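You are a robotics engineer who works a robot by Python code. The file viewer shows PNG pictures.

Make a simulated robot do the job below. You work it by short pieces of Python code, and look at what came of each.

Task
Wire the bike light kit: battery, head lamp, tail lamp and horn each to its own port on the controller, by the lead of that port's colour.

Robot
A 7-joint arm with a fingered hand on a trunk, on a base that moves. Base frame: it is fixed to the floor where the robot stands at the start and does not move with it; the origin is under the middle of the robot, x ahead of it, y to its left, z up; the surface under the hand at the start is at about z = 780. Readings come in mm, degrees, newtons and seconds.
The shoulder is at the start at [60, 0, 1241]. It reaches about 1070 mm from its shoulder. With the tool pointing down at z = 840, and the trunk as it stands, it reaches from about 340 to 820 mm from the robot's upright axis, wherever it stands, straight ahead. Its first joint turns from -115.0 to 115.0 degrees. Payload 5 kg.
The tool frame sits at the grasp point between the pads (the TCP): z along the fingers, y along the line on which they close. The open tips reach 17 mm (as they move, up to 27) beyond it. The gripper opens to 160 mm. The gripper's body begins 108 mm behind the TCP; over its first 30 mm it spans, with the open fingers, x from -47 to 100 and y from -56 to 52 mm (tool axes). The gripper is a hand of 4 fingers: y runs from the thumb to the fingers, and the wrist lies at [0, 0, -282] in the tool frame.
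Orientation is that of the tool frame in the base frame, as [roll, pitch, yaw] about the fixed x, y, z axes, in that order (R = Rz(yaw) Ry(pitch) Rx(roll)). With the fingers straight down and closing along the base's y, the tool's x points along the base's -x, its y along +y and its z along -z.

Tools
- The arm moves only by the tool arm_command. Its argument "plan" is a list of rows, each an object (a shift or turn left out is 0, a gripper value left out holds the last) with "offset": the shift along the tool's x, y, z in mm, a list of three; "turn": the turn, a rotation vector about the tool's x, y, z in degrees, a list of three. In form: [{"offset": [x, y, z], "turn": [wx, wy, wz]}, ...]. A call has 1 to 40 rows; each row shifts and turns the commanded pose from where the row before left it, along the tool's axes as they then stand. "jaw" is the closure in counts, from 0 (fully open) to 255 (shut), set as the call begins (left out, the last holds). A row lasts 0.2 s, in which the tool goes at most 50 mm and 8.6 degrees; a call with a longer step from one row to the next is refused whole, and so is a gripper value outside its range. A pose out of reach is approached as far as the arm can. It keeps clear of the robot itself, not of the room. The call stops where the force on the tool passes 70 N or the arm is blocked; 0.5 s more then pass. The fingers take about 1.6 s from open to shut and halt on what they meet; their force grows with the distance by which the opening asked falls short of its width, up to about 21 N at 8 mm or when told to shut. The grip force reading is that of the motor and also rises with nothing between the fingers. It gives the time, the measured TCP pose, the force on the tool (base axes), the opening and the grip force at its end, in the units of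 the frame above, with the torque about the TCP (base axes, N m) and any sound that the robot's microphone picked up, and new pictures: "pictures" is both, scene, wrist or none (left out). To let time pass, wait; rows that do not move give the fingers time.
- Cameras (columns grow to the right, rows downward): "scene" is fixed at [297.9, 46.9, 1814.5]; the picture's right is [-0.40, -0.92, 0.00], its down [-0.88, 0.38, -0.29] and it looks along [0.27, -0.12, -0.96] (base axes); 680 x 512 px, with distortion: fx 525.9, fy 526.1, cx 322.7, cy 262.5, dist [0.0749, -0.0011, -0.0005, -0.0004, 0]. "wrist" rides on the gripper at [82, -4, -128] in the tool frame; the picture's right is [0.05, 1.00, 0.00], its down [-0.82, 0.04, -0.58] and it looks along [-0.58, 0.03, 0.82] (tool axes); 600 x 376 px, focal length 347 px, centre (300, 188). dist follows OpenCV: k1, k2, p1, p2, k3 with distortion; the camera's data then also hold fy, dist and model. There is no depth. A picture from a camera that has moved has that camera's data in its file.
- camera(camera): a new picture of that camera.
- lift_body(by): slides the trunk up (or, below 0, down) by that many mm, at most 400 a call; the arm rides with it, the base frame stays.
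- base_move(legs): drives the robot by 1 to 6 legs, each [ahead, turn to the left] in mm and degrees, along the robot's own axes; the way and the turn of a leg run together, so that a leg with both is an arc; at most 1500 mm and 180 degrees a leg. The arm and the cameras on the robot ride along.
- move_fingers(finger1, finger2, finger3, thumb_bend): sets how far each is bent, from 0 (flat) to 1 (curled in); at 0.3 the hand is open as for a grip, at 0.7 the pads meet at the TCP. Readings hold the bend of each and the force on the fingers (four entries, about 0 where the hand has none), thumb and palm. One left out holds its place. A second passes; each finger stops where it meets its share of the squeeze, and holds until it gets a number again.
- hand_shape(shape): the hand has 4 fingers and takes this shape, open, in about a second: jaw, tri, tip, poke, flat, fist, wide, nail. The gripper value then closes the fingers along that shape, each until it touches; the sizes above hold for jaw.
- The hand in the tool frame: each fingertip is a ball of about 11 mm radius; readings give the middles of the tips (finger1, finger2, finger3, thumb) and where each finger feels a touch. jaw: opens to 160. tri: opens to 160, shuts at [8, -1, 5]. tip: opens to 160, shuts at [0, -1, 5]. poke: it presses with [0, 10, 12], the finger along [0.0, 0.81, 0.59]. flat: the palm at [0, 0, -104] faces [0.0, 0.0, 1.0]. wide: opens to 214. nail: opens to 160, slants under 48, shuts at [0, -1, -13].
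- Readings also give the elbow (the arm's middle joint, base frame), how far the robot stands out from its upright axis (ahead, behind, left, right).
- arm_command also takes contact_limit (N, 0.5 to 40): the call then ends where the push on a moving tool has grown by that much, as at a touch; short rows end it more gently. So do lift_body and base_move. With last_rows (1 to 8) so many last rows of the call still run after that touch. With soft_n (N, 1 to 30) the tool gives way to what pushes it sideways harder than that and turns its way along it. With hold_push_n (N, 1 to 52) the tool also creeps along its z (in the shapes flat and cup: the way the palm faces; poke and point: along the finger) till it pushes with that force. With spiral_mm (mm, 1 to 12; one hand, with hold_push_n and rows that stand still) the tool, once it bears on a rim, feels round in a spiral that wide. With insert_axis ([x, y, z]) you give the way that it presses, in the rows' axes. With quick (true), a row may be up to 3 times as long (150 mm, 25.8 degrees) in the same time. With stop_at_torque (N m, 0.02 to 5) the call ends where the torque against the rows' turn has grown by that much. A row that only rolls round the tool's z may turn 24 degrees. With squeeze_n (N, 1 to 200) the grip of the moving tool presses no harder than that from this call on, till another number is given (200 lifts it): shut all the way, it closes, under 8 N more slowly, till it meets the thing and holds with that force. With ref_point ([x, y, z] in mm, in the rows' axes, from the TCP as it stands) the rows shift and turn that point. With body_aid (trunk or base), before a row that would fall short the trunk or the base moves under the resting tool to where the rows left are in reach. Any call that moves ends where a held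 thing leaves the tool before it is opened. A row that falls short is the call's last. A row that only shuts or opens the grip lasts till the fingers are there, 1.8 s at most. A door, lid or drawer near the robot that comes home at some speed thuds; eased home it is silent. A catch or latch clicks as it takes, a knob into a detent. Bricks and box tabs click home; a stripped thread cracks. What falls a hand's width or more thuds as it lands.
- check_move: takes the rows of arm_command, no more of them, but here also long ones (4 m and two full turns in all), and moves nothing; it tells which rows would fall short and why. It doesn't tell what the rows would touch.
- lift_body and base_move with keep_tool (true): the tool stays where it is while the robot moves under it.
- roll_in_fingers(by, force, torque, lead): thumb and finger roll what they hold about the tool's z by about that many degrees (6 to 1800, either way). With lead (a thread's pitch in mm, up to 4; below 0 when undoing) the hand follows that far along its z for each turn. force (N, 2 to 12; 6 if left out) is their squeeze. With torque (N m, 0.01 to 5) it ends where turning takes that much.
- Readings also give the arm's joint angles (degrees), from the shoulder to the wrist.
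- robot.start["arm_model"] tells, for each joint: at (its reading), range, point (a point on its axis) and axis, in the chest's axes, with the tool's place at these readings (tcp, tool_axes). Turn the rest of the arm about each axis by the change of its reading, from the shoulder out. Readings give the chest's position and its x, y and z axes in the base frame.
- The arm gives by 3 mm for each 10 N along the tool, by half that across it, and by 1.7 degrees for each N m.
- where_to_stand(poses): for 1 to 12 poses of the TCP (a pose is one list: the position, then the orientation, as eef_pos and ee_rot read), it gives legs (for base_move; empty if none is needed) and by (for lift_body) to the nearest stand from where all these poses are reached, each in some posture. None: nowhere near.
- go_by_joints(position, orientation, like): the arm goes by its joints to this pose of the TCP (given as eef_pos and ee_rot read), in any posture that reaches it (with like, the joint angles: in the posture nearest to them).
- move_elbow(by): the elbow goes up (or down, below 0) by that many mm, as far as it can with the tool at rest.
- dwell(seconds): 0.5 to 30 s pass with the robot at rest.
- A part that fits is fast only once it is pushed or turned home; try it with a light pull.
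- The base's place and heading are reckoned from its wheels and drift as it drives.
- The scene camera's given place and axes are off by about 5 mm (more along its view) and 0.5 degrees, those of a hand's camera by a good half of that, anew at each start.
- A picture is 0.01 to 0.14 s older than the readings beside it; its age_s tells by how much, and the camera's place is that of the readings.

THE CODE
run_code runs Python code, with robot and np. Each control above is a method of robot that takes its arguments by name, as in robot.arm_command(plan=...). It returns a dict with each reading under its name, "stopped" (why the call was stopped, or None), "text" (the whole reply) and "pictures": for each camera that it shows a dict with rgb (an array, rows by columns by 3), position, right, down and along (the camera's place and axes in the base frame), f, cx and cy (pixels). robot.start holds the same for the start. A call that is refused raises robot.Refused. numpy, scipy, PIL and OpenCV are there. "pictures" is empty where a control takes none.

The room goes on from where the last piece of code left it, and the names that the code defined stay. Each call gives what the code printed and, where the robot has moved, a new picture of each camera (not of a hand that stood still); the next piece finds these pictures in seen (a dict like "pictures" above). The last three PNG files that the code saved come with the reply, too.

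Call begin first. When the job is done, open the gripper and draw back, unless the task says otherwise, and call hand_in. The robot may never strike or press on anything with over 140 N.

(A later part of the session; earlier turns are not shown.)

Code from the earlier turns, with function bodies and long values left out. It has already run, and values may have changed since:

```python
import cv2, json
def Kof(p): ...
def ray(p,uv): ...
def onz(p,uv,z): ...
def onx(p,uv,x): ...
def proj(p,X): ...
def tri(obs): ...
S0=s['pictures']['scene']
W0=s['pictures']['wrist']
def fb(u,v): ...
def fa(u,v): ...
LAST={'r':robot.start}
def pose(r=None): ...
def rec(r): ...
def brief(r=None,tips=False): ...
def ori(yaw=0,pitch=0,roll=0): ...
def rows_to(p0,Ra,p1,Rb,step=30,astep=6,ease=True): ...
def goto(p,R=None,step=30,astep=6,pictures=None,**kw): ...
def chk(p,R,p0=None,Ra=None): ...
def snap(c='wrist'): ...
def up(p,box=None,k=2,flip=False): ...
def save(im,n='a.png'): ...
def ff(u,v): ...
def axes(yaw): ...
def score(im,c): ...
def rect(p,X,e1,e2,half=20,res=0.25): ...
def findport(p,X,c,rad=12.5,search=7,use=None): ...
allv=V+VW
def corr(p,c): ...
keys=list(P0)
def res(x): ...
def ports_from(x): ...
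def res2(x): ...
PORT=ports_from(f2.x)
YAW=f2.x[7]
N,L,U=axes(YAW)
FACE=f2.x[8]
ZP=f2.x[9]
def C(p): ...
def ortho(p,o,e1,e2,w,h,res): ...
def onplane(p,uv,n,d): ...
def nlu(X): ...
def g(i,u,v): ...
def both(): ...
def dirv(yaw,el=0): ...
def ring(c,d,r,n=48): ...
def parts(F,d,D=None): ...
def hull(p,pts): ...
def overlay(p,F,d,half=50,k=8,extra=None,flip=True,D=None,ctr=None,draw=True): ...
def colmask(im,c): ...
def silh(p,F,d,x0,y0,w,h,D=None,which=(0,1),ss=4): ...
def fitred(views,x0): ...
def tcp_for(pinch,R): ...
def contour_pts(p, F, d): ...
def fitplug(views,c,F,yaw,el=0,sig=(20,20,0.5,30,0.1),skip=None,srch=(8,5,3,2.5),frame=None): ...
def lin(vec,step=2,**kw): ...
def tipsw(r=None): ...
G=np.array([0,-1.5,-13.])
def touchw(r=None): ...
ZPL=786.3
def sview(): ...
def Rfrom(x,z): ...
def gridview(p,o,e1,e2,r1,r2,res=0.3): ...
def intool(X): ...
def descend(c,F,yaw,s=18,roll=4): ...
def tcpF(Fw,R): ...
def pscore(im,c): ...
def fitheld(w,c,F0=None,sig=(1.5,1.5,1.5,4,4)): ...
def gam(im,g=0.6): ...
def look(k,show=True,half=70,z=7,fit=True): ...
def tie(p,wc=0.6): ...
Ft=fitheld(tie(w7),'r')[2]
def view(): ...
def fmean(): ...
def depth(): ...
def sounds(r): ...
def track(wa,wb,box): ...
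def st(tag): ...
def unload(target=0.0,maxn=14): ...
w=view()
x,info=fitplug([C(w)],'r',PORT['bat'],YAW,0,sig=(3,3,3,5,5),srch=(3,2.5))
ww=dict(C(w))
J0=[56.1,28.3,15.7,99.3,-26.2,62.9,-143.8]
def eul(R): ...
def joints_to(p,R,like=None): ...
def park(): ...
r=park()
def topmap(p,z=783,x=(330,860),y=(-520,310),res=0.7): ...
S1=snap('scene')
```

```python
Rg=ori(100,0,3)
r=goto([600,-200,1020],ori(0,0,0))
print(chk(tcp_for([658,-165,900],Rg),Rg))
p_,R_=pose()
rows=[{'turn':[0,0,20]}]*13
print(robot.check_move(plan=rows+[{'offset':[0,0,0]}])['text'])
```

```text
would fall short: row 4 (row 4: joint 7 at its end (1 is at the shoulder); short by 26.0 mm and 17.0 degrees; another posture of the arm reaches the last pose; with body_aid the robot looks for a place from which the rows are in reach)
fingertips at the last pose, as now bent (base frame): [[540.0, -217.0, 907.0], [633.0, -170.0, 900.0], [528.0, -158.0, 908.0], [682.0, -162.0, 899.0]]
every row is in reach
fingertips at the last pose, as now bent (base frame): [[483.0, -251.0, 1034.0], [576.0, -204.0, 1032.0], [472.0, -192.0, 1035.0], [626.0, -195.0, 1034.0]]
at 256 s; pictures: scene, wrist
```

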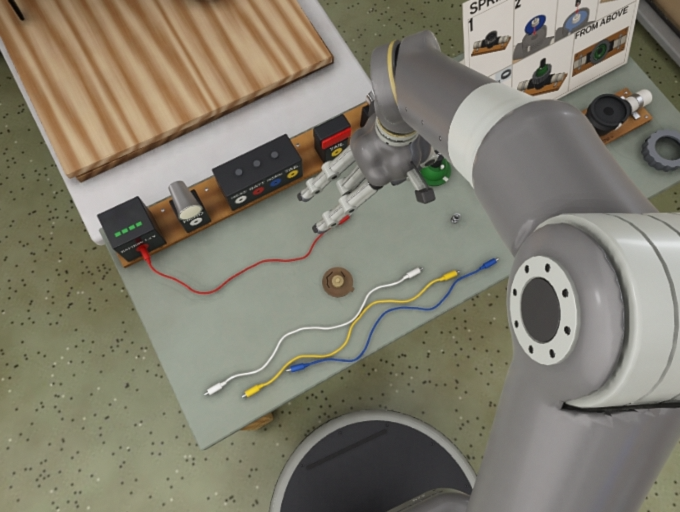

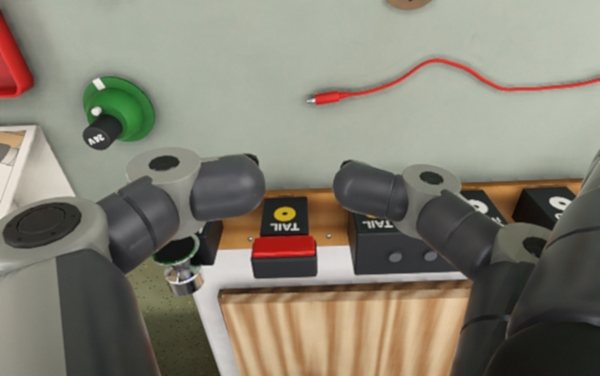

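```python
r=rec(robot.arm_command(plan=[{'turn':[0,0,5]}]+[{'turn':[0,0,12.5]}]*20+[{'turn':[0,0,5]}])); brief(r,True)
print(chk(tcp_for([656,-163,800],Rg),Rg))
r=goto(tcp_for([645,-163,930],Rg),Rg); brief(r,True)
r=goto(tcp_for([655,-155,835],Rg),Rg,step=20); brief(r,True)
w=view()
x,info=fitplug([C(w)],'r',[660,-179,ZPL],-80);print(x,info)
save(overlay(C(w),x[:3],dirv(x[3]),80,5))
```

```text
t 260.8 pos [600.0, -200.1, 1020.4] rot [-179.7, 0.3, -80.5] F [0.0, 0.2, -0.9] T [-0.03, 0.02, 0.01] w 26.9 gf 0.1 ff [0.1, 0.1, 0.1, 0.0, 0.0, 0.1] stop None
  tips [[30.2, 124.2, -14.1], [0.3, 24.2, -12.1], [-30.2, 124.8, -14.3], [0.3, -26.2, -14.4]] bend [0.01, 0.69, 0.01, 0.54] J [-11.6, 43.6, -44.8, 96.5, 19.2, 64.9, 105.8]
   joints allow a turn about the tool's z of [140.0, -330.0]
every row is in reach
fingertips at the last pose, as now bent (base frame): [[537.0, -214.0, 807.0], [630.0, -167.0, 800.0], [526.0, -155.0, 808.0], [679.0, -158.0, 799.0]]
goto err 3.8 0.4
t 262.5 pos [642.8, -161.4, 913.9] rot [176.7, -0.1, -79.7] F [0.2, 1.0, 0.3] T [0.01, 0.0, -0.02] w 26.9 gf 0.1 ff [0.1, 0.0, 0.0, 0.0, 0.1, 0.0] stop None
  tips [[30.2, 124.2, -14.1], [0.3, 24.2, -12.1], [-30.2, 124.8, -14.3], [0.3, -26.2, -14.4]] bend [0.01, 0.69, 0.01, 0.54] J [-11.8, 58.0, -40.2, 87.0, 23.9, 62.8, 111.4]
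   joints allow a turn about the tool's z of [100.0, -340.0]
goto err 3.2 0.4
t 264.2 pos [653.2, -157.6, 824.4] rot [177.2, 0.2, -79.7] F [0.4, 0.7, 0.5] T [0.0, -0.01, -0.01] w 26.9 gf 0.0 ff [0.1, 0.0, 0.0, 0.1, 0.1, 0.1] stop None
  tips [[30.2, 124.2, -14.1], [0.3, 24.2, -12.1], [-30.2, 124.8, -14.3], [0.3, -26.2, -14.4]] bend [0.01, 0.69, 0.01, 0.54] J [-9.2, 67.4, -36.1, 82.4, 30.7, 56.3, 112.3]
   joints allow a turn about the tool's z of [80.0, -340.0]
[ 660.43 -178.2   786.29  -77.44    0.  ] {'n': 115, 'med': 0.03, 'grow': -0.88}
at 264 s; pictures: scene, wrist, a.png
```

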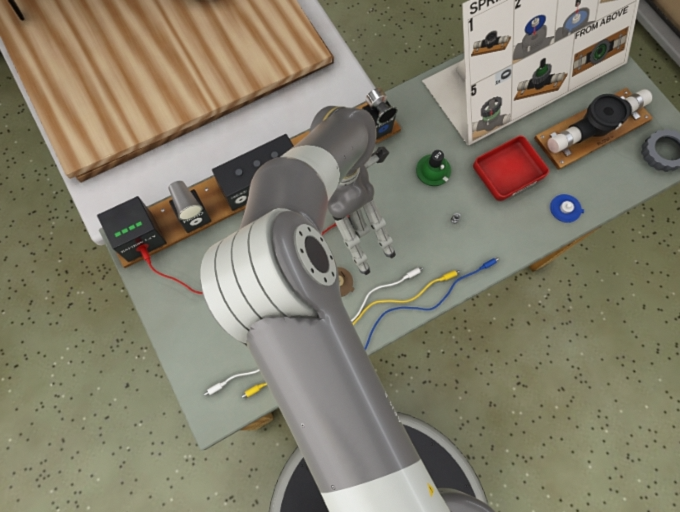

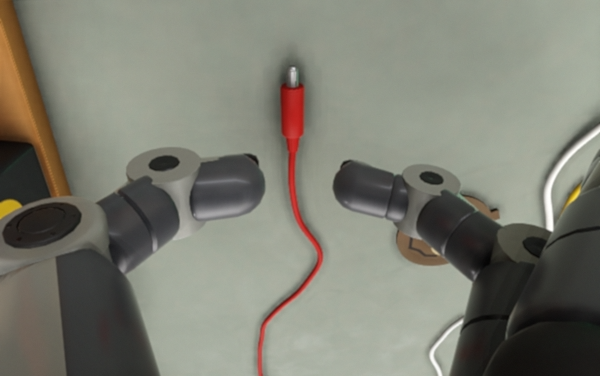

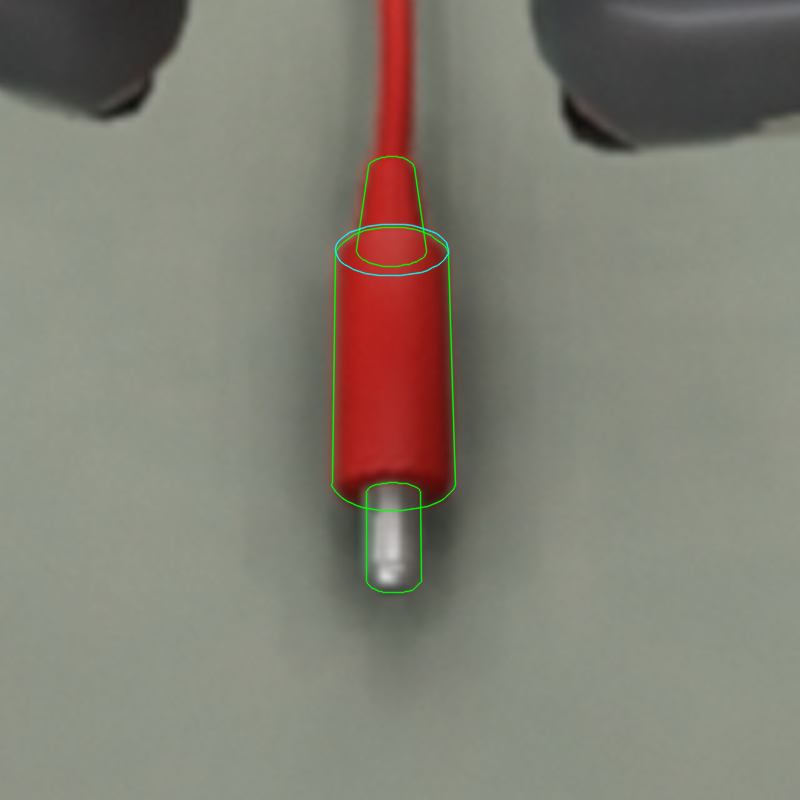

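```python
def descend(c,F,yaw,s=18,roll=3,rev=False):
    d=dirv(yaw);Rg=ori(yaw+(180 if rev else 0),0,roll);pin=F-s*d
    r=goto(tcp_for([pin[0],pin[1],802],Rg),Rg,step=10,astep=3)
    w=view();x,info=fitplug([C(w)],c,F,yaw)
    p_,R_=w['tcp'];now=p_+R_.apply(G);want=x[:3]-s*dirv(x[3]);dl=want-now;dl[2]=0
    print('fit',x,info,'corr',dl)
    if np.linalg.norm(dl)>0.4: r=lin(dl,2)
    r=lin([0,0,-17],1,contact_limit=3); brief(r); print(touchw())
    w=view();x,info=fitplug([C(w)],c,x[:3],x[3]);p_,R_=w['tcp'];print(x,info,'F tool',R_.inv().apply(x[:3]-p_))
    return w,x
def close(sq=5):
    r=rec(robot.arm_command(plan=[{}]*10,jaw=255,squeeze_n=sq,hold_push_n=4)); brief(r); return r
w,x=descend('r',x[:3].copy(),x[3],s=13,rev=True)
r=close()
r=lin([0,0,22],5); brief(r,True)
r=rec(robot.move_fingers(finger1=0,finger3=0)); r=rec(robot.dwell(seconds=1.5)); brief(r,True)
save(up(view(),(230,110,370,250),5,True))
```

```text
fit [ 659.89 -179.92  786.28  -77.33   -0.  ] {'n': 131, 'med': 0.1, 'grow': -0.68} corr [-0.06 -2.67  0.  ]
t 269.6 pos [656.6, -167.0, 779.9] rot [176.9, -0.2, -77.5] F [-1.0, 0.1, 1.8] T [-0.01, -0.04, 0.01] w 27.3 gf 0.0 ff [0.0, 0.0, 0.0, 0.0, 1.9, 0.0] stop stopped in row 13: the force on the tool changed by as much as was asked; the commanded pose now lies on the row's line, as far along as the tool got
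   touch [None, None, None, [0.0, -25.5, -2.4]]
   joints allow a turn about the tool's z of [80.0, -340.0]
   stopped in row 13 the force on the tool changed by as much as was asked; the commanded pose now lies on the row's line, as far along as the tool got
[None, None, None, array([ 681.6, -161.5,  780.9])]
[ 659.6  -179.51  786.27  -77.33   -0.  ] {'n': 134, 'med': 0.06, 'grow': -0.76} F tool [11.92 -0.32 -6.59]
t 272.7 pos [652.7, -167.5, 779.3] rot [176.1, -0.2, -77.6] F [-1.5, -1.0, 4.4] T [-0.09, 0.45, 0.02] w 4.5 gf 4.7 ff [1.5, 3.2, 2.7, 0.0, 3.2, 0.0] stop None
   mean force [-0.66, 0.23, 4.21]
   touch [[29.6, 107.2, 8.2], [0.5, 2.4, -7.9], [-30.3, 105.2, 7.4], [0.1, -8.6, -8.6]]
   joints allow a turn about the tool's z of [80.0, -340.0]
t 274.1 pos [656.4, -166.9, 800.8] rot [176.9, -0.2, -77.5] F [0.7, -0.7, 0.7] T [-0.03, 0.02, 0.01] w 4.7 gf 4.7 ff [0.0, 3.1, 0.0, 0.1, 3.3, 0.0] stop None
  tips [[30.0, 106.2, 0.2], [-0.5, 9.2, -12.1], [-30.3, 100.8, 1.5], [0.2, -17.3, -13.5]] bend [0.16, 0.74, 0.22, 0.58] J [-7.5, 70.5, -35.2, 79.5, 30.9, 55.3, 110.7]
   touch [None, [0.0, 1.8, -5.4], None, [-0.2, -8.0, -5.9]]
   joints allow a turn about the tool's z of [80.0, -340.0]
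t 276.5 pos [656.5, -166.8, 800.6] rot [176.9, -0.2, -77.5] F [0.4, -0.4, -0.3] T [-0.01, 0.0, -0.01] w 114.0 gf 3.6 ff [0.1, 3.6, 0.1, 0.1, 3.7, 0.0] stop None
  tips [[29.8, 108.5, -1.7], [-0.5, 9.2, -12.1], [-30.0, 111.4, -3.9], [0.2, -17.3, -13.5]] bend [0.16, 0.74, 0.14, 0.59] J [-7.5, 70.5, -35.2, 79.5, 30.9, 55.4, 110.7]
   mean force [0.09, 0.17, -0.3]
   touch [None, [0.2, 2.9, -5.2], None, [-0.2, -7.9, -5.9]]
at 277 s; pictures: scene, wrist, a.png
```

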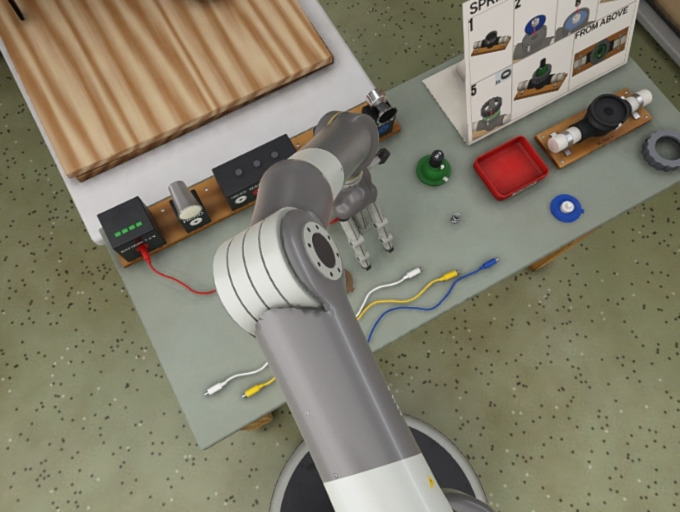

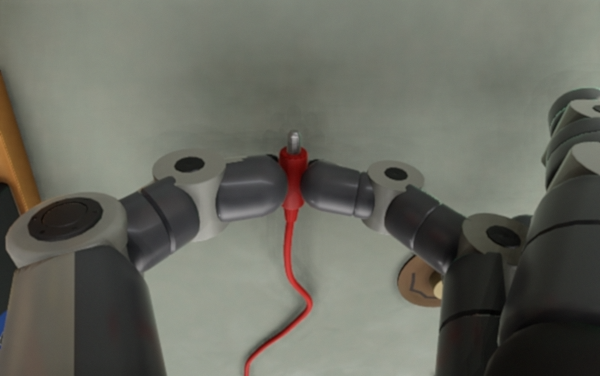

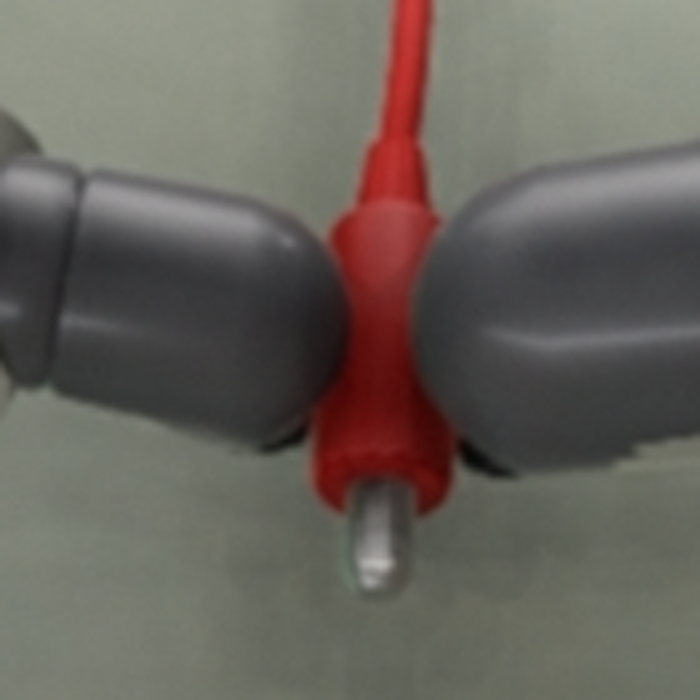

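```python
Rp=ori(97,0,9)
r=goto([620,-172,803],Rp,step=6,astep=2); brief(r,True)
r=lin([0,0,-24],1.5,contact_limit=2); brief(r); print(touchw())
r=rec(robot.arm_command(plan=[{}]*5,jaw=212)); brief(r)
r=lin([0,0,50],10)
w=view();x,info=fitplug([C(w)],'r',[622,-184,ZPL],-83);print(x,info); REDR=x.copy()
r=goto([580,-190,1000],ori(100,0,0))
r=rec(robot.arm_command(plan=[{'turn':[0,0,-5]}]+[{'turn':[0,0,-12.5]}]*14+[{'turn':[0,0,-5]}])); brief(r,True)
```

```text
t 278.8 pos [618.4, -173.1, 803.9] rot [171.2, 0.2, -82.9] F [0.1, 0.3, -0.2] T [0.01, 0.02, -0.04] w 114.0 gf 3.9 ff [0.0, 3.5, 0.0, 0.1, 3.8, 0.1] stop None
  tips [[29.8, 108.5, -1.7], [-0.5, 9.2, -12.1], [-30.0, 111.4, -3.9], [0.2, -17.3, -13.5]] bend [0.16, 0.74, 0.13, 0.59] J [-8.8, 71.0, -37.8, 81.2, 27.6, 60.9, 114.6]
   touch [None, [0.1, 3.3, -4.9], None, [-0.5, -7.3, -5.7]]
   joints allow a turn about the tool's z of [90.0, -340.0]
t 282.3 pos [618.4, -172.7, 781.8] rot [171.2, 0.2, -82.9] F [-0.2, 0.1, 1.1] T [0.0, -0.03, -0.01] w 113.9 gf 4.4 ff [0.1, 3.9, 0.0, 0.1, 4.1, 0.0] stop stopped in row 15: the force on the tool changed by as much as was asked; the commanded pose now lies on the row's line, as far along as the tool got
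   touch [None, [0.0, 2.5, -5.2], None, [-0.2, -7.8, -6.8]]
   joints allow a turn about the tool's z of [80.0, -340.0]
   stopped in row 15 the force on the tool changed by as much as was asked; the commanded pose now lies on the row's line, as far along as the tool got
[None, array([ 616.7, -172.9,  787.3]), None, array([ 627.1, -171.4,  787.3])]
t 284.7 pos [618.6, -172.9, 783.6] rot [171.2, 0.1, -82.9] F [0.9, 0.0, 2.5] T [0.03, -0.08, 0.02] w 27.5 gf 0.0 ff [0.0, 0.1, 0.1, 0.0, 2.7, 0.0] stop None
   mean force [-0.08, -0.05, 1.4]
   touch [None, None, None, [0.6, -28.9, -0.8]]
   joints allow a turn about the tool's z of [80.0, -340.0]
[ 620.88 -180.36  786.29  -87.72    0.  ] {'n': 107, 'med': 0.07, 'grow': -0.93}
t 291.8 pos [580.2, -189.7, 999.6] rot [-179.9, 0.3, 104.8] F [-1.2, -0.2, -0.5] T [0.01, 0.01, -0.02] w 27.2 gf 0.1 ff [0.1, 0.1, 0.1, 0.1, 0.0, 0.0] stop None
  tips [[29.6, 124.8, -15.0], [0.0, 23.9, -11.8], [-30.2, 125.0, -15.2], [-0.1, -26.9, -13.5]] bend [0.01, 0.69, 0.01, 0.53] J [20.3, 34.3, 0.5, 101.5, -14.1, 51.5, -47.9]
   joints allow a turn about the tool's z of [320.0, -150.0]
at 292 s; pictures: scene, wrist
```

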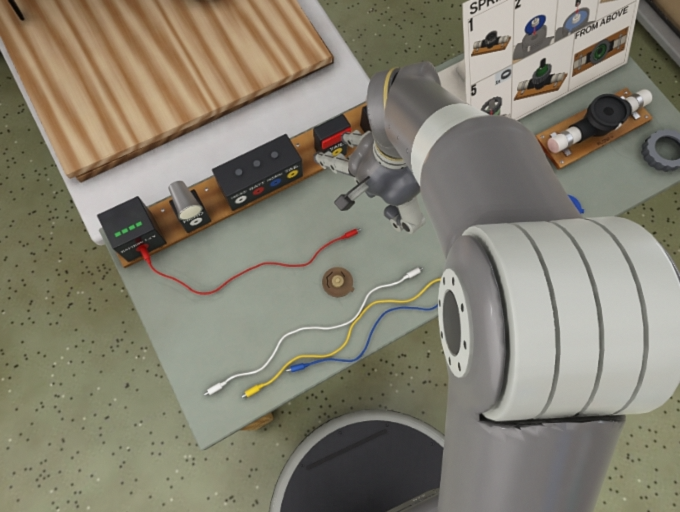

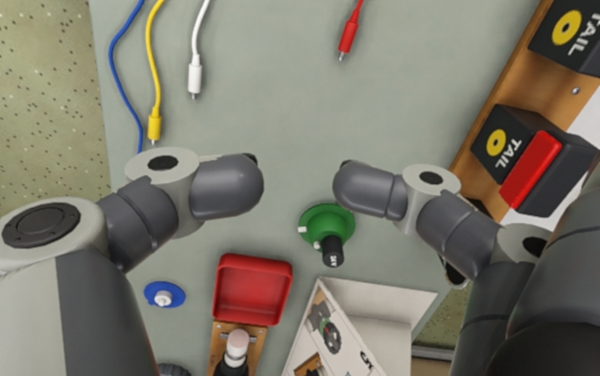

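```python
ims=[]
for i,l0 in ((3,215),(6,125),(1,-10),(10,-130),(0,-225)):
    p=C(allv[i]); im=gam(ortho(p,N*FACE+L*l0+U*920,-L,-U,200,140,0.5))
    for t in range(-500,300,20):
        if l0-200<t<l0: X=int((l0-t)/.5);cv2.line(im,(X,0),(X,6),(0,255,255),1);cv2.putText(im,str(t),(X-10,18),0,0.33,(255,255,0))
    for t in range(800,920,20): Y=int((920-t)/.5);cv2.line(im,(0,Y),(400,Y),(0,160,160),1);cv2.putText(im,str(t),(2,Y-2),0,0.33,(255,255,0))
    ims.append(im)
ims.append(ims[0]*0)
save(np.vstack([np.hstack(ims[:3]),np.hstack(ims[3:])]))
r=goto([480,-330,1100],ori(-30,25,0)); wp=view(); save(up(wp,k=2,flip=True),'b.png')
r=goto([500,-200,1100],ori(-45,30,0)); wp2=view(); save(up(wp2,k=2,flip=True),'c.png')
```

```text
at 296 s; pictures: scene, wrist, a.png, b.png, c.png
```

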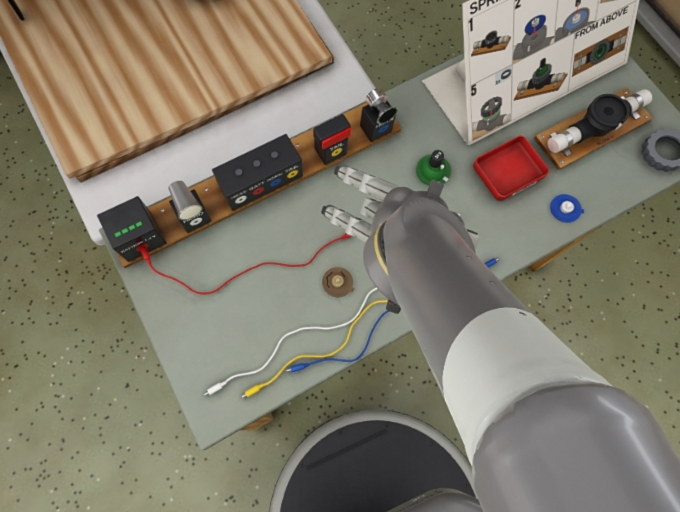

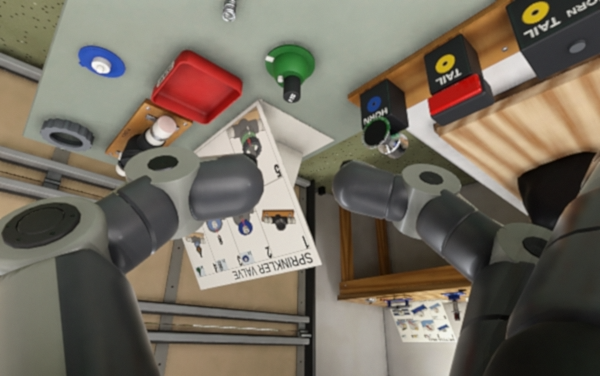

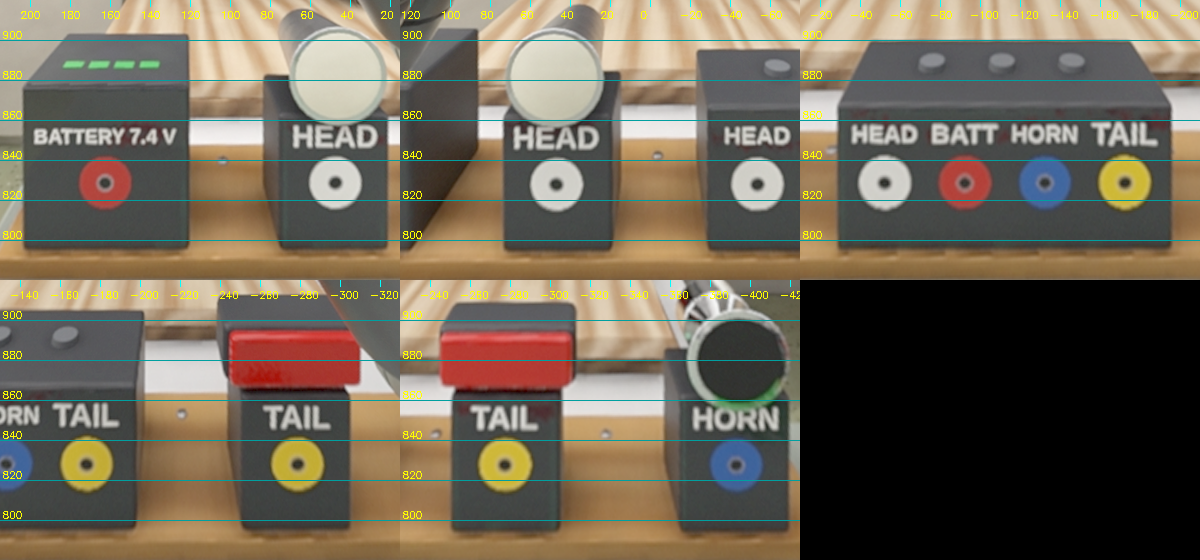

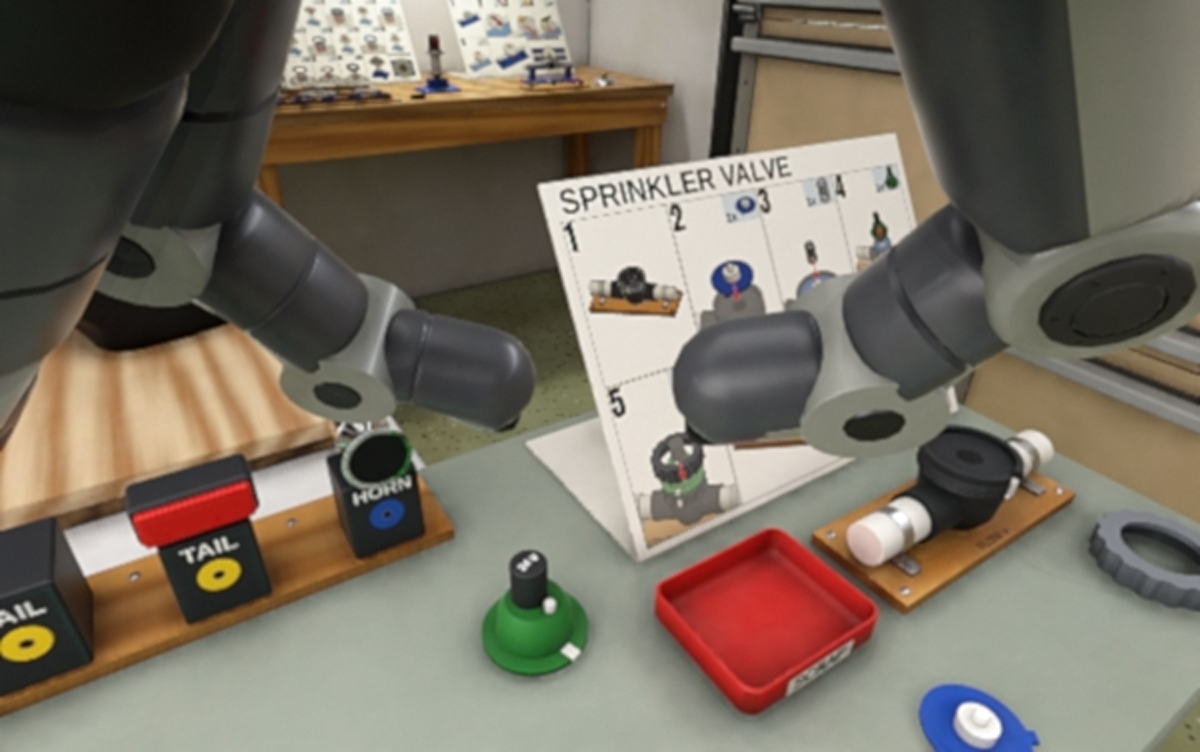

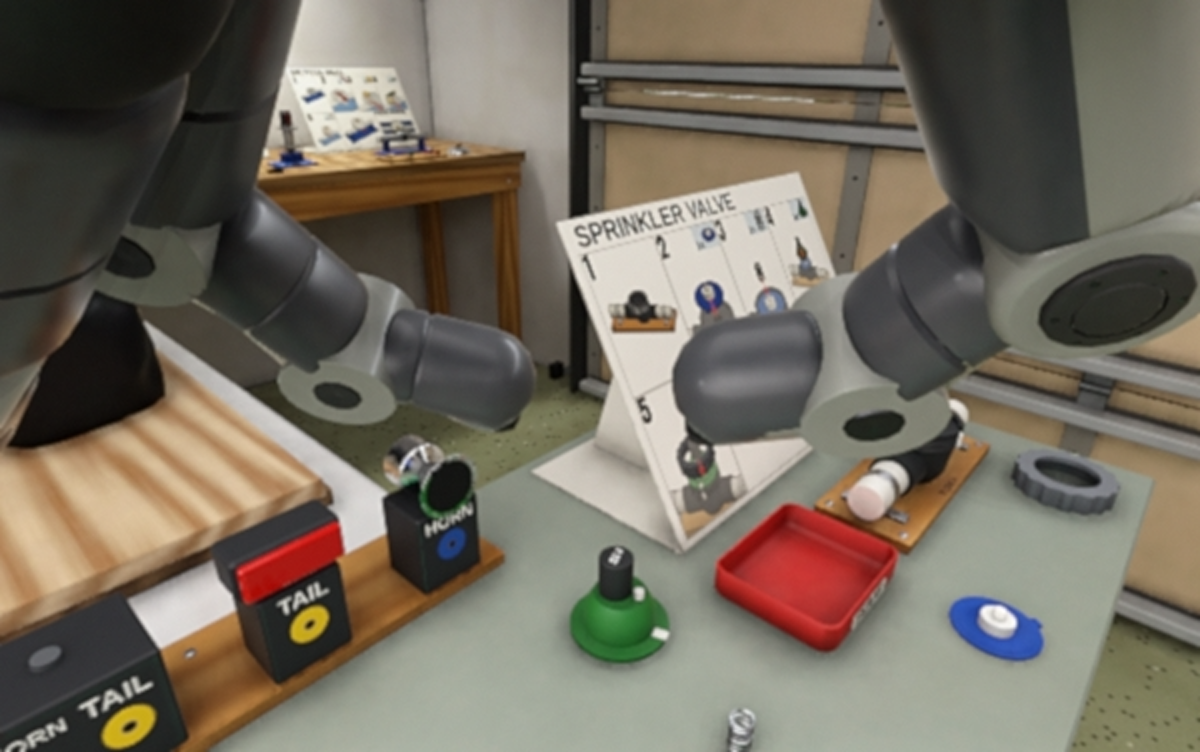

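```python
PT=tri([(C(wp),ff(538,185)),(C(wp2),ff(557,222))]);print('poster top',PT,nlu(PT[0]))
PB=tri([(C(wp),ff(641,558)),(C(wp2),ff(682,551))]);print('poster foot',PB,nlu(PB[0]))
SO=tri([(C(wp),ff(528,562)),(C(wp2),ff(617,555))]);print('solenoid top',SO,nlu(SO[0]))
print('spring',tri([(C(wp2),ff(742,718)),(C(W0),(297,114)),(S0,(456,217.5))]))
def sd_box(P,l0,l1,z1):
    dx=np.maximum(np.maximum(l0-P[:,0],P[:,0]-l1),0);dz=np.maximum(P[:,1]-z1,0)
    inside=(dx==0)&(dz==0);return np.where(inside,-np.minimum(np.minimum(P[:,0]-l0,l1-P[:,0]),z1-P[:,1]),np.hypot(dx,dz))
def sd_all(P):
    D={'bat':sd_box(P,121,203,878),'headbox':sd_box(P,20,74,865),'lamp':np.hypot(P[:,0]-47,P[:,1]-883.5)-24,'ctrl':sd_box(P,-195,-29,868),'tailbox':sd_box(P,-305,-251,866),
       'taillens':np.maximum(sd_box(P,-312,-244,892),862-P[:,1]),'hornbox':sd_box(P,-420,-366,865),'horn':np.hypot(P[:,0]+393,P[:,1]-884)-25,'rail':P[:,1]-797}
    return D
def seg(a,b,n=12): return np.linspace(a,b,n)
F3={0.0:[(37,-105),(80,-61),(108,-31),(125.4,-16)],0.1:[(37,-105),(78,-58),(101,-25),(114.4,-8)],0.27:[(37,-105),(73,-54),(87,-16),(94,4)],0.48:[(37,-105),(64,-49),(61,-7),(50.9,15.1)],0.55:[(37,-105),(60,-47),(51,-5),(36.9,15.1)]}
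palm=np.array([(0,-103),(-30,-106),(-42,-108),(-50,-117),(-53,-130),(-50,-148),(-40,-160),(-27,-172)])
def toLU(yz,k,roll):
    a=np.radians(roll);y=yz[:,0]+3;z=yz[:,1]+4
    return np.stack([PORT[k]@L+y*np.cos(a)+z*np.sin(a),ZP+y*np.sin(a)-z*np.cos(a)],1)
def clr(k,roll,b):
    J=np.array(F3[b]);P=np.vstack([seg(J[i],J[i+1]) for i in range(3)]);out=[]
    for Q,rad in ((P,11.5),(np.vstack([seg(palm[i],palm[i+1],4) for i in range(len(palm)-1)]),0)):
        D=sd_all(toLU(Q,k,roll));n=min(D,key=lambda n:D[n].min());out.append(f'{D[n].min()-rad:4.0f} {n:8s}')
    return out
for k in keys[1:]:
    print(k)
    for roll in (20,25,30,35,40,44,48):
        print('  ',roll,'flat',clr(k,roll,0.0)[0],'0.1',clr(k,roll,0.1)[0],'0.27',clr(k,roll,0.27)[0],'0.48',clr(k,roll,0.48)[0],'palm',clr(k,roll,0.0)[1])
```

```text
poster top (array([ 851.17, -475.06, 1047.11]), [0.02, 0.02]) [ 804.09 -551.   1047.11]
poster foot (array([ 709.7 , -496.1 ,  781.84]), [0.98, 0.98]) [ 661.29 -559.    781.84]
solenoid top (array([ 684.33, -390.79,  848.2 ]), [0.24, 0.24]) [ 645.68 -451.8   848.2 ]
spring (array([ 561.11, -377.64,  797.65]), [5.75, 4.67, 7.48])
head
   20 flat   -5 bat      0.1  -16 bat      0.27  -32 bat      0.48    3 bat      palm   26 lamp    
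   25 flat    5 bat      0.1   -7 bat      0.27  -27 bat      0.48    2 lamp     palm   29 lamp    
   30 flat   11 lamp     0.1    2 bat      0.27  -19 bat      0.48   -0 lamp     palm   32 ctrl    
   35 flat   10 lamp     0.1    8 lamp     0.27  -11 bat      0.48   -3 lamp     palm   24 ctrl    
   40 flat   10 lamp     0.1    7 lamp     0.27   -4 bat      0.48   -5 lamp     palm   16 ctrl    
   44 flat    9 lamp     0.1    7 lamp     0.27    1 bat      0.48   -7 lamp     palm    9 ctrl    
   48 flat    9 lamp     0.1    7 lamp     0.27    2 lamp     0.48   -9 lamp     palm    2 ctrl    
cH
   20 flat  -29 lamp     0.1  -31 lamp     0.27  -22 headbox  0.48    2 headbox  palm   46 ctrl    
   25 flat  -22 lamp     0.1  -34 lamp     0.27  -15 lamp     0.48    5 headbox  palm   39 ctrl    
   30 flat  -15 lamp     0.1  -28 lamp     0.27  -18 lamp     0.48    5 headbox  palm   32 ctrl    
   35 flat   -6 lamp     0.1  -18 lamp     0.27  -19 lamp     0.48    6 headbox  palm   24 ctrl    
   40 flat    3 lamp     0.1   -8 lamp     0.27  -15 lamp     0.48    8 headbox  palm   16 ctrl    
   44 flat   11 lamp     0.1   -0 lamp     0.27  -10 lamp     0.48    9 ctrl     palm    9 ctrl    
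   48 flat   19 lamp     0.1    8 lamp     0.27   -4 lamp     0.48    8 ctrl     palm    2 ctrl    
cB
   20 flat  -12 lamp     0.1   -3 lamp     0.27    3 ctrl     0.48  -18 ctrl     palm   46 ctrl    
   25 flat   -5 lamp     0.1   -0 lamp     0.27    5 ctrl     0.48  -19 ctrl     palm   39 ctrl    
   30 flat    5 lamp     0.1    6 lamp     0.27    6 ctrl     0.48  -21 ctrl     palm   32 ctrl    
   35 flat   15 lamp     0.1   13 lamp     0.27    9 ctrl     0.48  -22 ctrl     palm   24 ctrl    
   40 flat   26 lamp     0.1   22 lamp     0.27   11 ctrl     0.48  -24 ctrl     palm   16 ctrl    
   44 flat   35 lamp     0.1   30 lamp     0.27   14 ctrl     0.48  -24 ctrl     palm    9 ctrl    
   48 flat   44 lamp     0.1   38 lamp     0.27   17 ctrl     0.48  -23 ctrl     palm    2 ctrl    
cO
   20 flat    8 ctrl     0.1   -5 ctrl     0.27  -23 ctrl     0.48  -50 ctrl     palm   39 taillens
   25 flat   16 ctrl     0.1    3 ctrl     0.27  -17 ctrl     0.48  -45 ctrl     palm   29 taillens
   30 flat   24 ctrl     0.1   12 ctrl     0.27   -9 ctrl     0.48  -40 ctrl     palm   18 taillens
   35 flat   33 ctrl     0.1   20 ctrl     0.27   -1 ctrl     0.48  -35 ctrl     palm    7 taillens
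   40 flat   41 ctrl     0.1   28 ctrl     0.27    6 ctrl     0.48  -30 ctrl     palm   -1 taillens
   44 flat   46 ctrl     0.1   34 ctrl     0.27   11 ctrl     0.48  -27 ctrl     palm   -9 taillens
   48 flat   47 ctrl     0.1   40 ctrl     0.27   16 ctrl     0.48  -23 ctrl     palm  -14 taillens
cT
   20 flat    5 ctrl     0.1   -6 ctrl     0.27  -25 ctrl     0.48  -50 ctrl     palm   22 taillens
   25 flat   15 ctrl     0.1    3 ctrl     0.27  -17 ctrl     0.48  -45 ctrl     palm   15 taillens
   30 flat   24 ctrl     0.1   12 ctrl     0.27   -9 ctrl     0.48  -40 ctrl     palm    8 taillens
   35 flat   33 ctrl     0.1   20 ctrl     0.27   -1 ctrl     0.48  -35 ctrl     palm    0 taillens
   40 flat   41 ctrl     0.1   28 ctrl     0.27    6 ctrl     0.48  -30 ctrl     palm   -8 taillens
   44 flat   36 taillens 0.1   34 ctrl     0.27   11 ctrl     0.48  -27 ctrl     palm  -15 taillens
   48 flat   30 taillens 0.1   30 taillens 0.27   16 ctrl     0.48  -23 ctrl     palm  -15 taillens
tail
   20 flat    5 ctrl     0.1   -6 ctrl     0.27  -22 ctrl     0.48   -0 taillens palm   23 horn    
   25 flat   15 ctrl     0.1    3 ctrl     0.27  -17 ctrl     0.48   -2 taillens palm   12 horn    
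   30 flat   18 taillens 0.1   12 ctrl     0.27   -9 ctrl     0.48   -6 taillens palm    1 horn    
   35 flat   20 taillens 0.1   15 taillens 0.27   -1 ctrl     0.48   -9 taillens palm   -9 horn    
   40 flat   22 taillens 0.1   16 taillens 0.27    6 taillens 0.48  -12 taillens palm  -20 horn    
   44 flat   24 taillens 0.1   18 taillens 0.27    6 taillens 0.48  -13 taillens palm  -21 horn    
   48 flat   24 taillens 0.1   19 taillens 0.27    6 taillens 0.48  -14 taillens palm  -12 horn    
horn
   20 flat  -19 taillens 0.1  -26 taillens 0.27  -17 tailbox  0.48    4 horn     palm   25 horn    
   25 flat   -9 taillens 0.1  -21 taillens 0.27  -17 taillens 0.48    1 horn     palm   28 horn    
   30 flat    0 taillens 0.1  -12 taillens 0.27  -19 taillens 0.48   -2 horn     palm   32 horn    
   35 flat    9 horn     0.1   -4 taillens 0.27  -15 taillens 0.48   -4 horn     palm   36 horn    
   40 flat    8 horn     0.1    4 taillens 0.27  -10 taillens 0.48   -7 horn     palm   40 horn    
   44 flat    8 horn     0.1    5 horn     0.27   -6 taillens 0.48   -8 horn     palm   44 horn    
   48 flat    8 horn     0.1    5 horn     0.27   -1 taillens 0.48  -11 horn     palm   48 horn
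at 296 s; pictures: none, as the robot has not moved
```

```python
def hover(c,F,yaw,s=18,roll=3,high=930):
    F=np.array([F[0],F[1],ZPL]);Rg=ori(yaw,0,roll);pin=F-s*dirv(yaw)
    print(chk(tcp_for([pin[0],pin[1],795],Rg),Rg).split('\n')[0])
    r=goto(tcp_for([pin[0],pin[1],high],Rg),Rg)
    r=goto(tcp_for([pin[0],pin[1],835],Rg),Rg,step=20); brief(r,True)
    w=view();x,info=fitplug([C(w)],c,F,yaw,srch=(10,8,5,3,2.5));print(x,info)
    return w,x
w,x=hover('w',[492,-259],-85)
im1=overlay(C(w),x[:3],dirv(x[3]),80,5)
assert info['n']>60
w,x=descend('w',x[:3].copy(),x[3],s=18.5)
save(np.hstack([im1,overlay(C(w),x[:3],dirv(x[3]),100,4)]))
```

```text
every row is in reach
t 300.8 pos [492.2, -238.6, 822.2] rot [177.1, 0.2, 95.1] F [0.2, -0.1, -0.6] T [-0.03, -0.02, 0.0] w 27.2 gf 0.1 ff [0.1, 0.0, 0.0, 0.0, 0.0, 0.1] stop None
  tips [[29.6, 124.8, -15.0], [0.0, 23.9, -11.8], [-30.2, 125.0, -15.2], [-0.1, -26.9, -13.5]] bend [0.01, 0.69, 0.01, 0.53] J [34.8, 49.2, 5.8, 112.3, -14.9, 19.0, -31.4]
   joints allow a turn about the tool's z of [280.0, -180.0]
[ 491.69 -260.03  786.31  -85.53    0.  ] {'n': 107, 'med': 0.06, 'grow': -0.05}
fit [ 492.97 -262.79  786.34  -85.54    0.  ] {'n': 123, 'med': 0.07, 'grow': 0.28} corr [-0.85 -1.88  0.  ]
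t 305.6 pos [491.0, -243.6, 781.2] rot [177.1, -0.4, 94.6] F [-0.8, -0.3, 1.7] T [-0.03, 0.04, -0.01] w 26.9 gf 0.0 ff [0.0, 0.0, 0.0, 0.1, 1.3, 0.0] stop stopped in row 11: the force on the tool changed by as much as was asked; the commanded pose now lies on the row's line, as far along as the tool got
   touch [None, None, None, [-0.2, -26.4, -1.1]]
   joints allow a turn about the tool's z of [280.0, -180.0]
   stopped in row 11 the force on the tool changed by as much as was asked; the commanded pose now lies on the row's line, as far along as the tool got
[None, None, None, array([ 464.7, -245.9,  781. ])]
[ 491.64 -261.12  786.35  -85.54    0.  ] {'n': 129, 'med': 0.1, 'grow': 0.09} F tool [-17.61  -0.22  -6.29]
at 306 s; pictures: scene, wrist, a.png
```

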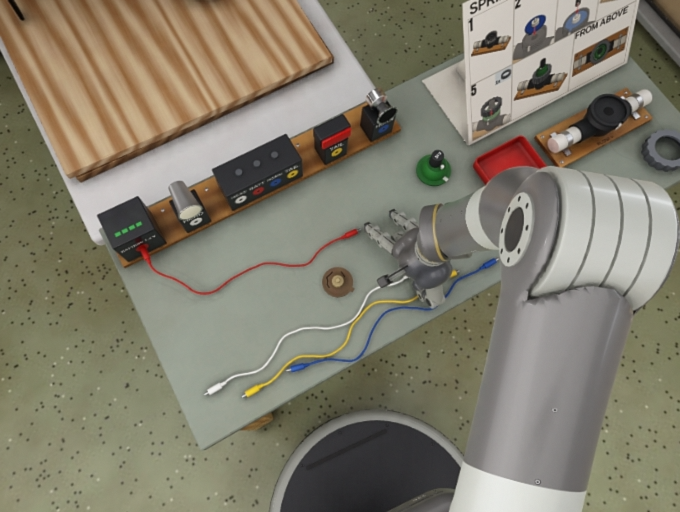

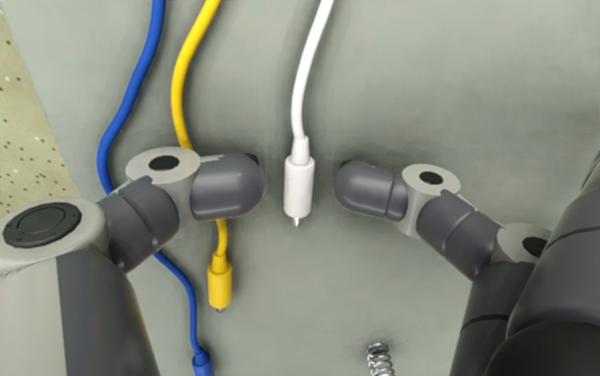

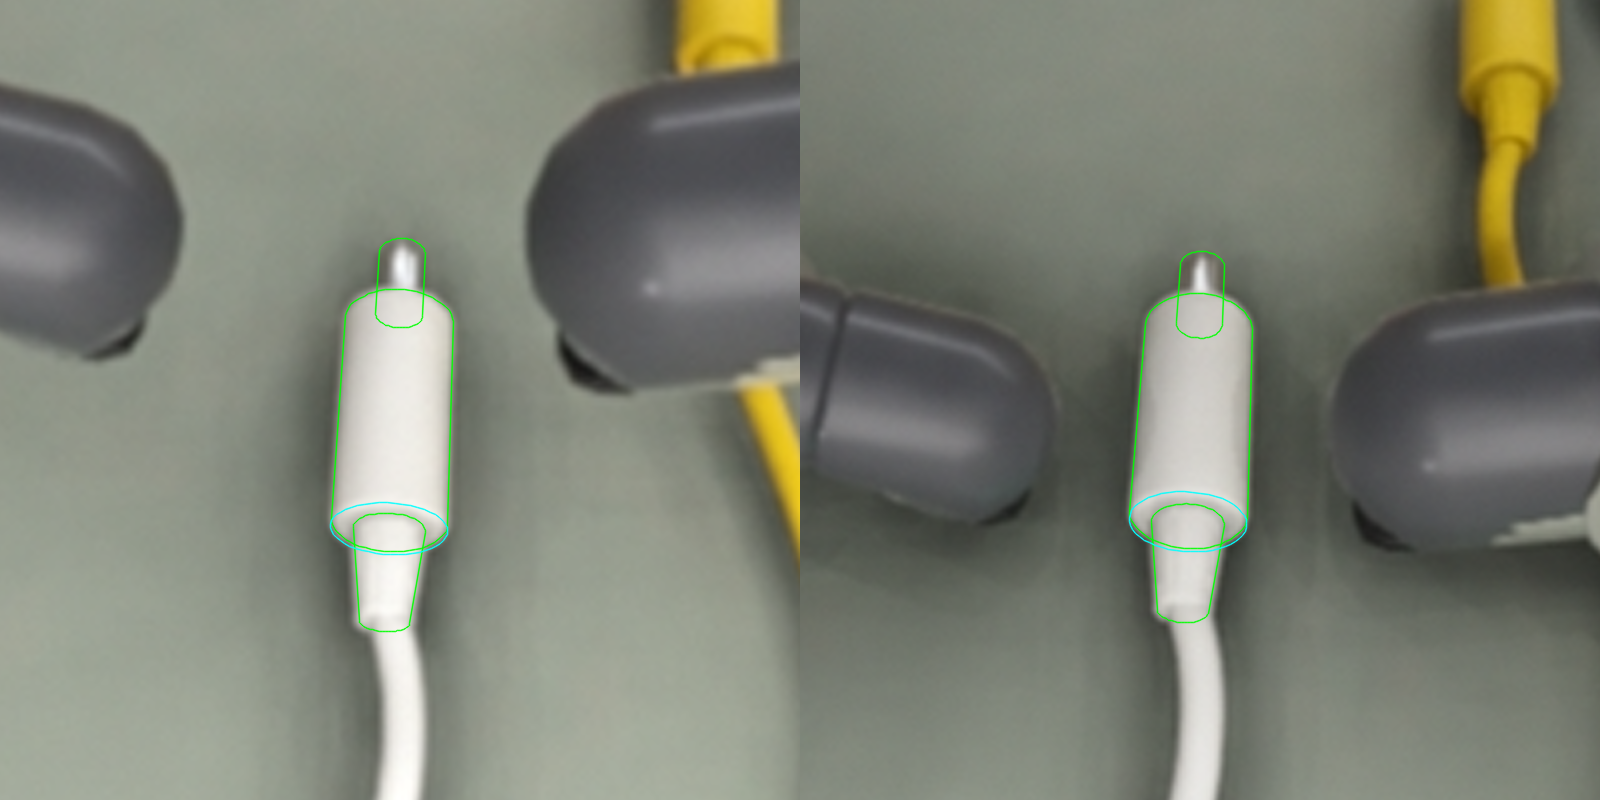

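```python
def grab(c):
    global Ft
    r=close(5)
    r=lin([0,0,22],5); brief(r)
    r=rec(robot.arm_command(plan=[{}]*6,squeeze_n=12)); r=rec(robot.dwell(seconds=1)); brief(r)
    r=rec(robot.arm_command(plan=[{}]*6,squeeze_n=20)); r=rec(robot.dwell(seconds=1.5)); brief(r,True)
    r=rec(robot.move_fingers(finger1=0,finger3=0)); r=rec(robot.dwell(seconds=3)); brief(r,True)
    w=view();x,info,Ft_,dt=fitheld(w,c,F0=np.array([-17.5,-2.8,-4.0]),sig=(3,2,1.5,4,4));print('held',Ft_,dt*57.3,info)
    Ft=Ft_
    save(np.hstack([overlay(C(w),x[:3],dirv(x[3],x[4]),55,8),overlay(C(w),x[:3],dirv(x[3],x[4]),55,8,draw=False)]))
    return w
wg=grab('w')
```

```text
t 309.4 pos [492.0, -244.3, 782.3] rot [176.1, -0.3, 94.6] F [0.0, 0.8, 4.7] T [0.04, -0.51, 0.04] w 3.3 gf 4.9 ff [2.5, 4.0, 2.2, 0.0, 4.2, 0.0] stop None
   mean force [0.78, 0.17, 4.94]
   touch [[29.8, 103.1, 9.6], [0.0, 3.7, -5.0], [-30.6, 103.2, 9.4], [0.4, -6.3, -7.0]]
   joints allow a turn about the tool's z of [280.0, -180.0]
t 310.7 pos [490.9, -243.0, 801.6] rot [177.0, -0.3, 94.6] F [-0.5, 0.2, -0.4] T [-0.03, 0.01, 0.0] w 3.2 gf 5.3 ff [0.1, 4.0, 0.0, 0.0, 4.0, 0.0] stop None
   touch [None, [0.2, 2.8, -5.1], None, [-0.8, -7.1, -5.7]]
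   joints allow a turn about the tool's z of [280.0, -180.0]
t 313.0 pos [491.3, -243.1, 801.3] rot [177.0, -0.3, 94.6] F [-0.1, 0.2, 0.0] T [0.02, -0.03, 0.03] w 2.9 gf 12.6 ff [0.0, 9.7, 0.1, 0.1, 10.0, 0.0] stop None
   mean force [-0.04, 0.07, -0.03]
   touch [None, [0.1, 2.8, -4.2], None, [0.2, -8.0, -4.5]]
t 315.8 pos [491.2, -243.2, 801.3] rot [177.0, -0.3, 94.6] F [1.2, 0.0, -0.2] T [0.03, -0.02, 0.02] w 1.7 gf 19.7 ff [0.0, 15.9, 0.0, 0.1, 17.1, 0.0] stop None
  tips [[30.1, 96.0, 3.3], [0.3, 9.5, -10.9], [-30.4, 94.0, 3.9], [-0.5, -15.5, -14.6]] bend [0.26, 0.74, 0.27, 0.59] J [35.9, 52.1, 6.1, 110.6, -14.7, 17.9, -31.6]
   mean force [-0.03, 0.16, -0.13]
   touch [None, [0.9, 3.0, -2.9], None, [0.9, -7.4, -4.0]]
t 319.8 pos [491.2, -243.2, 801.3] rot [177.0, -0.3, 94.6] F [-0.1, -0.2, 0.3] T [-0.02, 0.02, 0.02] w 127.3 gf 16.8 ff [0.0, 16.0, 0.0, 0.1, 17.3, 0.0] stop None
  tips [[30.0, 123.5, -12.9], [0.3, 9.5, -10.9], [-29.5, 121.7, -12.8], [-0.5, -15.5, -14.6]] bend [0.02, 0.74, 0.04, 0.59] J [35.9, 52.1, 6.1, 110.6, -14.7, 17.9, -31.6]
   mean force [-0.07, 0.03, 0.01]
   touch [None, [-0.3, 2.4, -2.8], None, [0.3, -8.2, -3.8]]
held [-17.29  -2.48  -4.03] [-57.3    0.06  -0.18] {'n': 45, 'med': 0.16, 'grow': 0.29}
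at 320 s; pictures: scene, wrist, a.png
```

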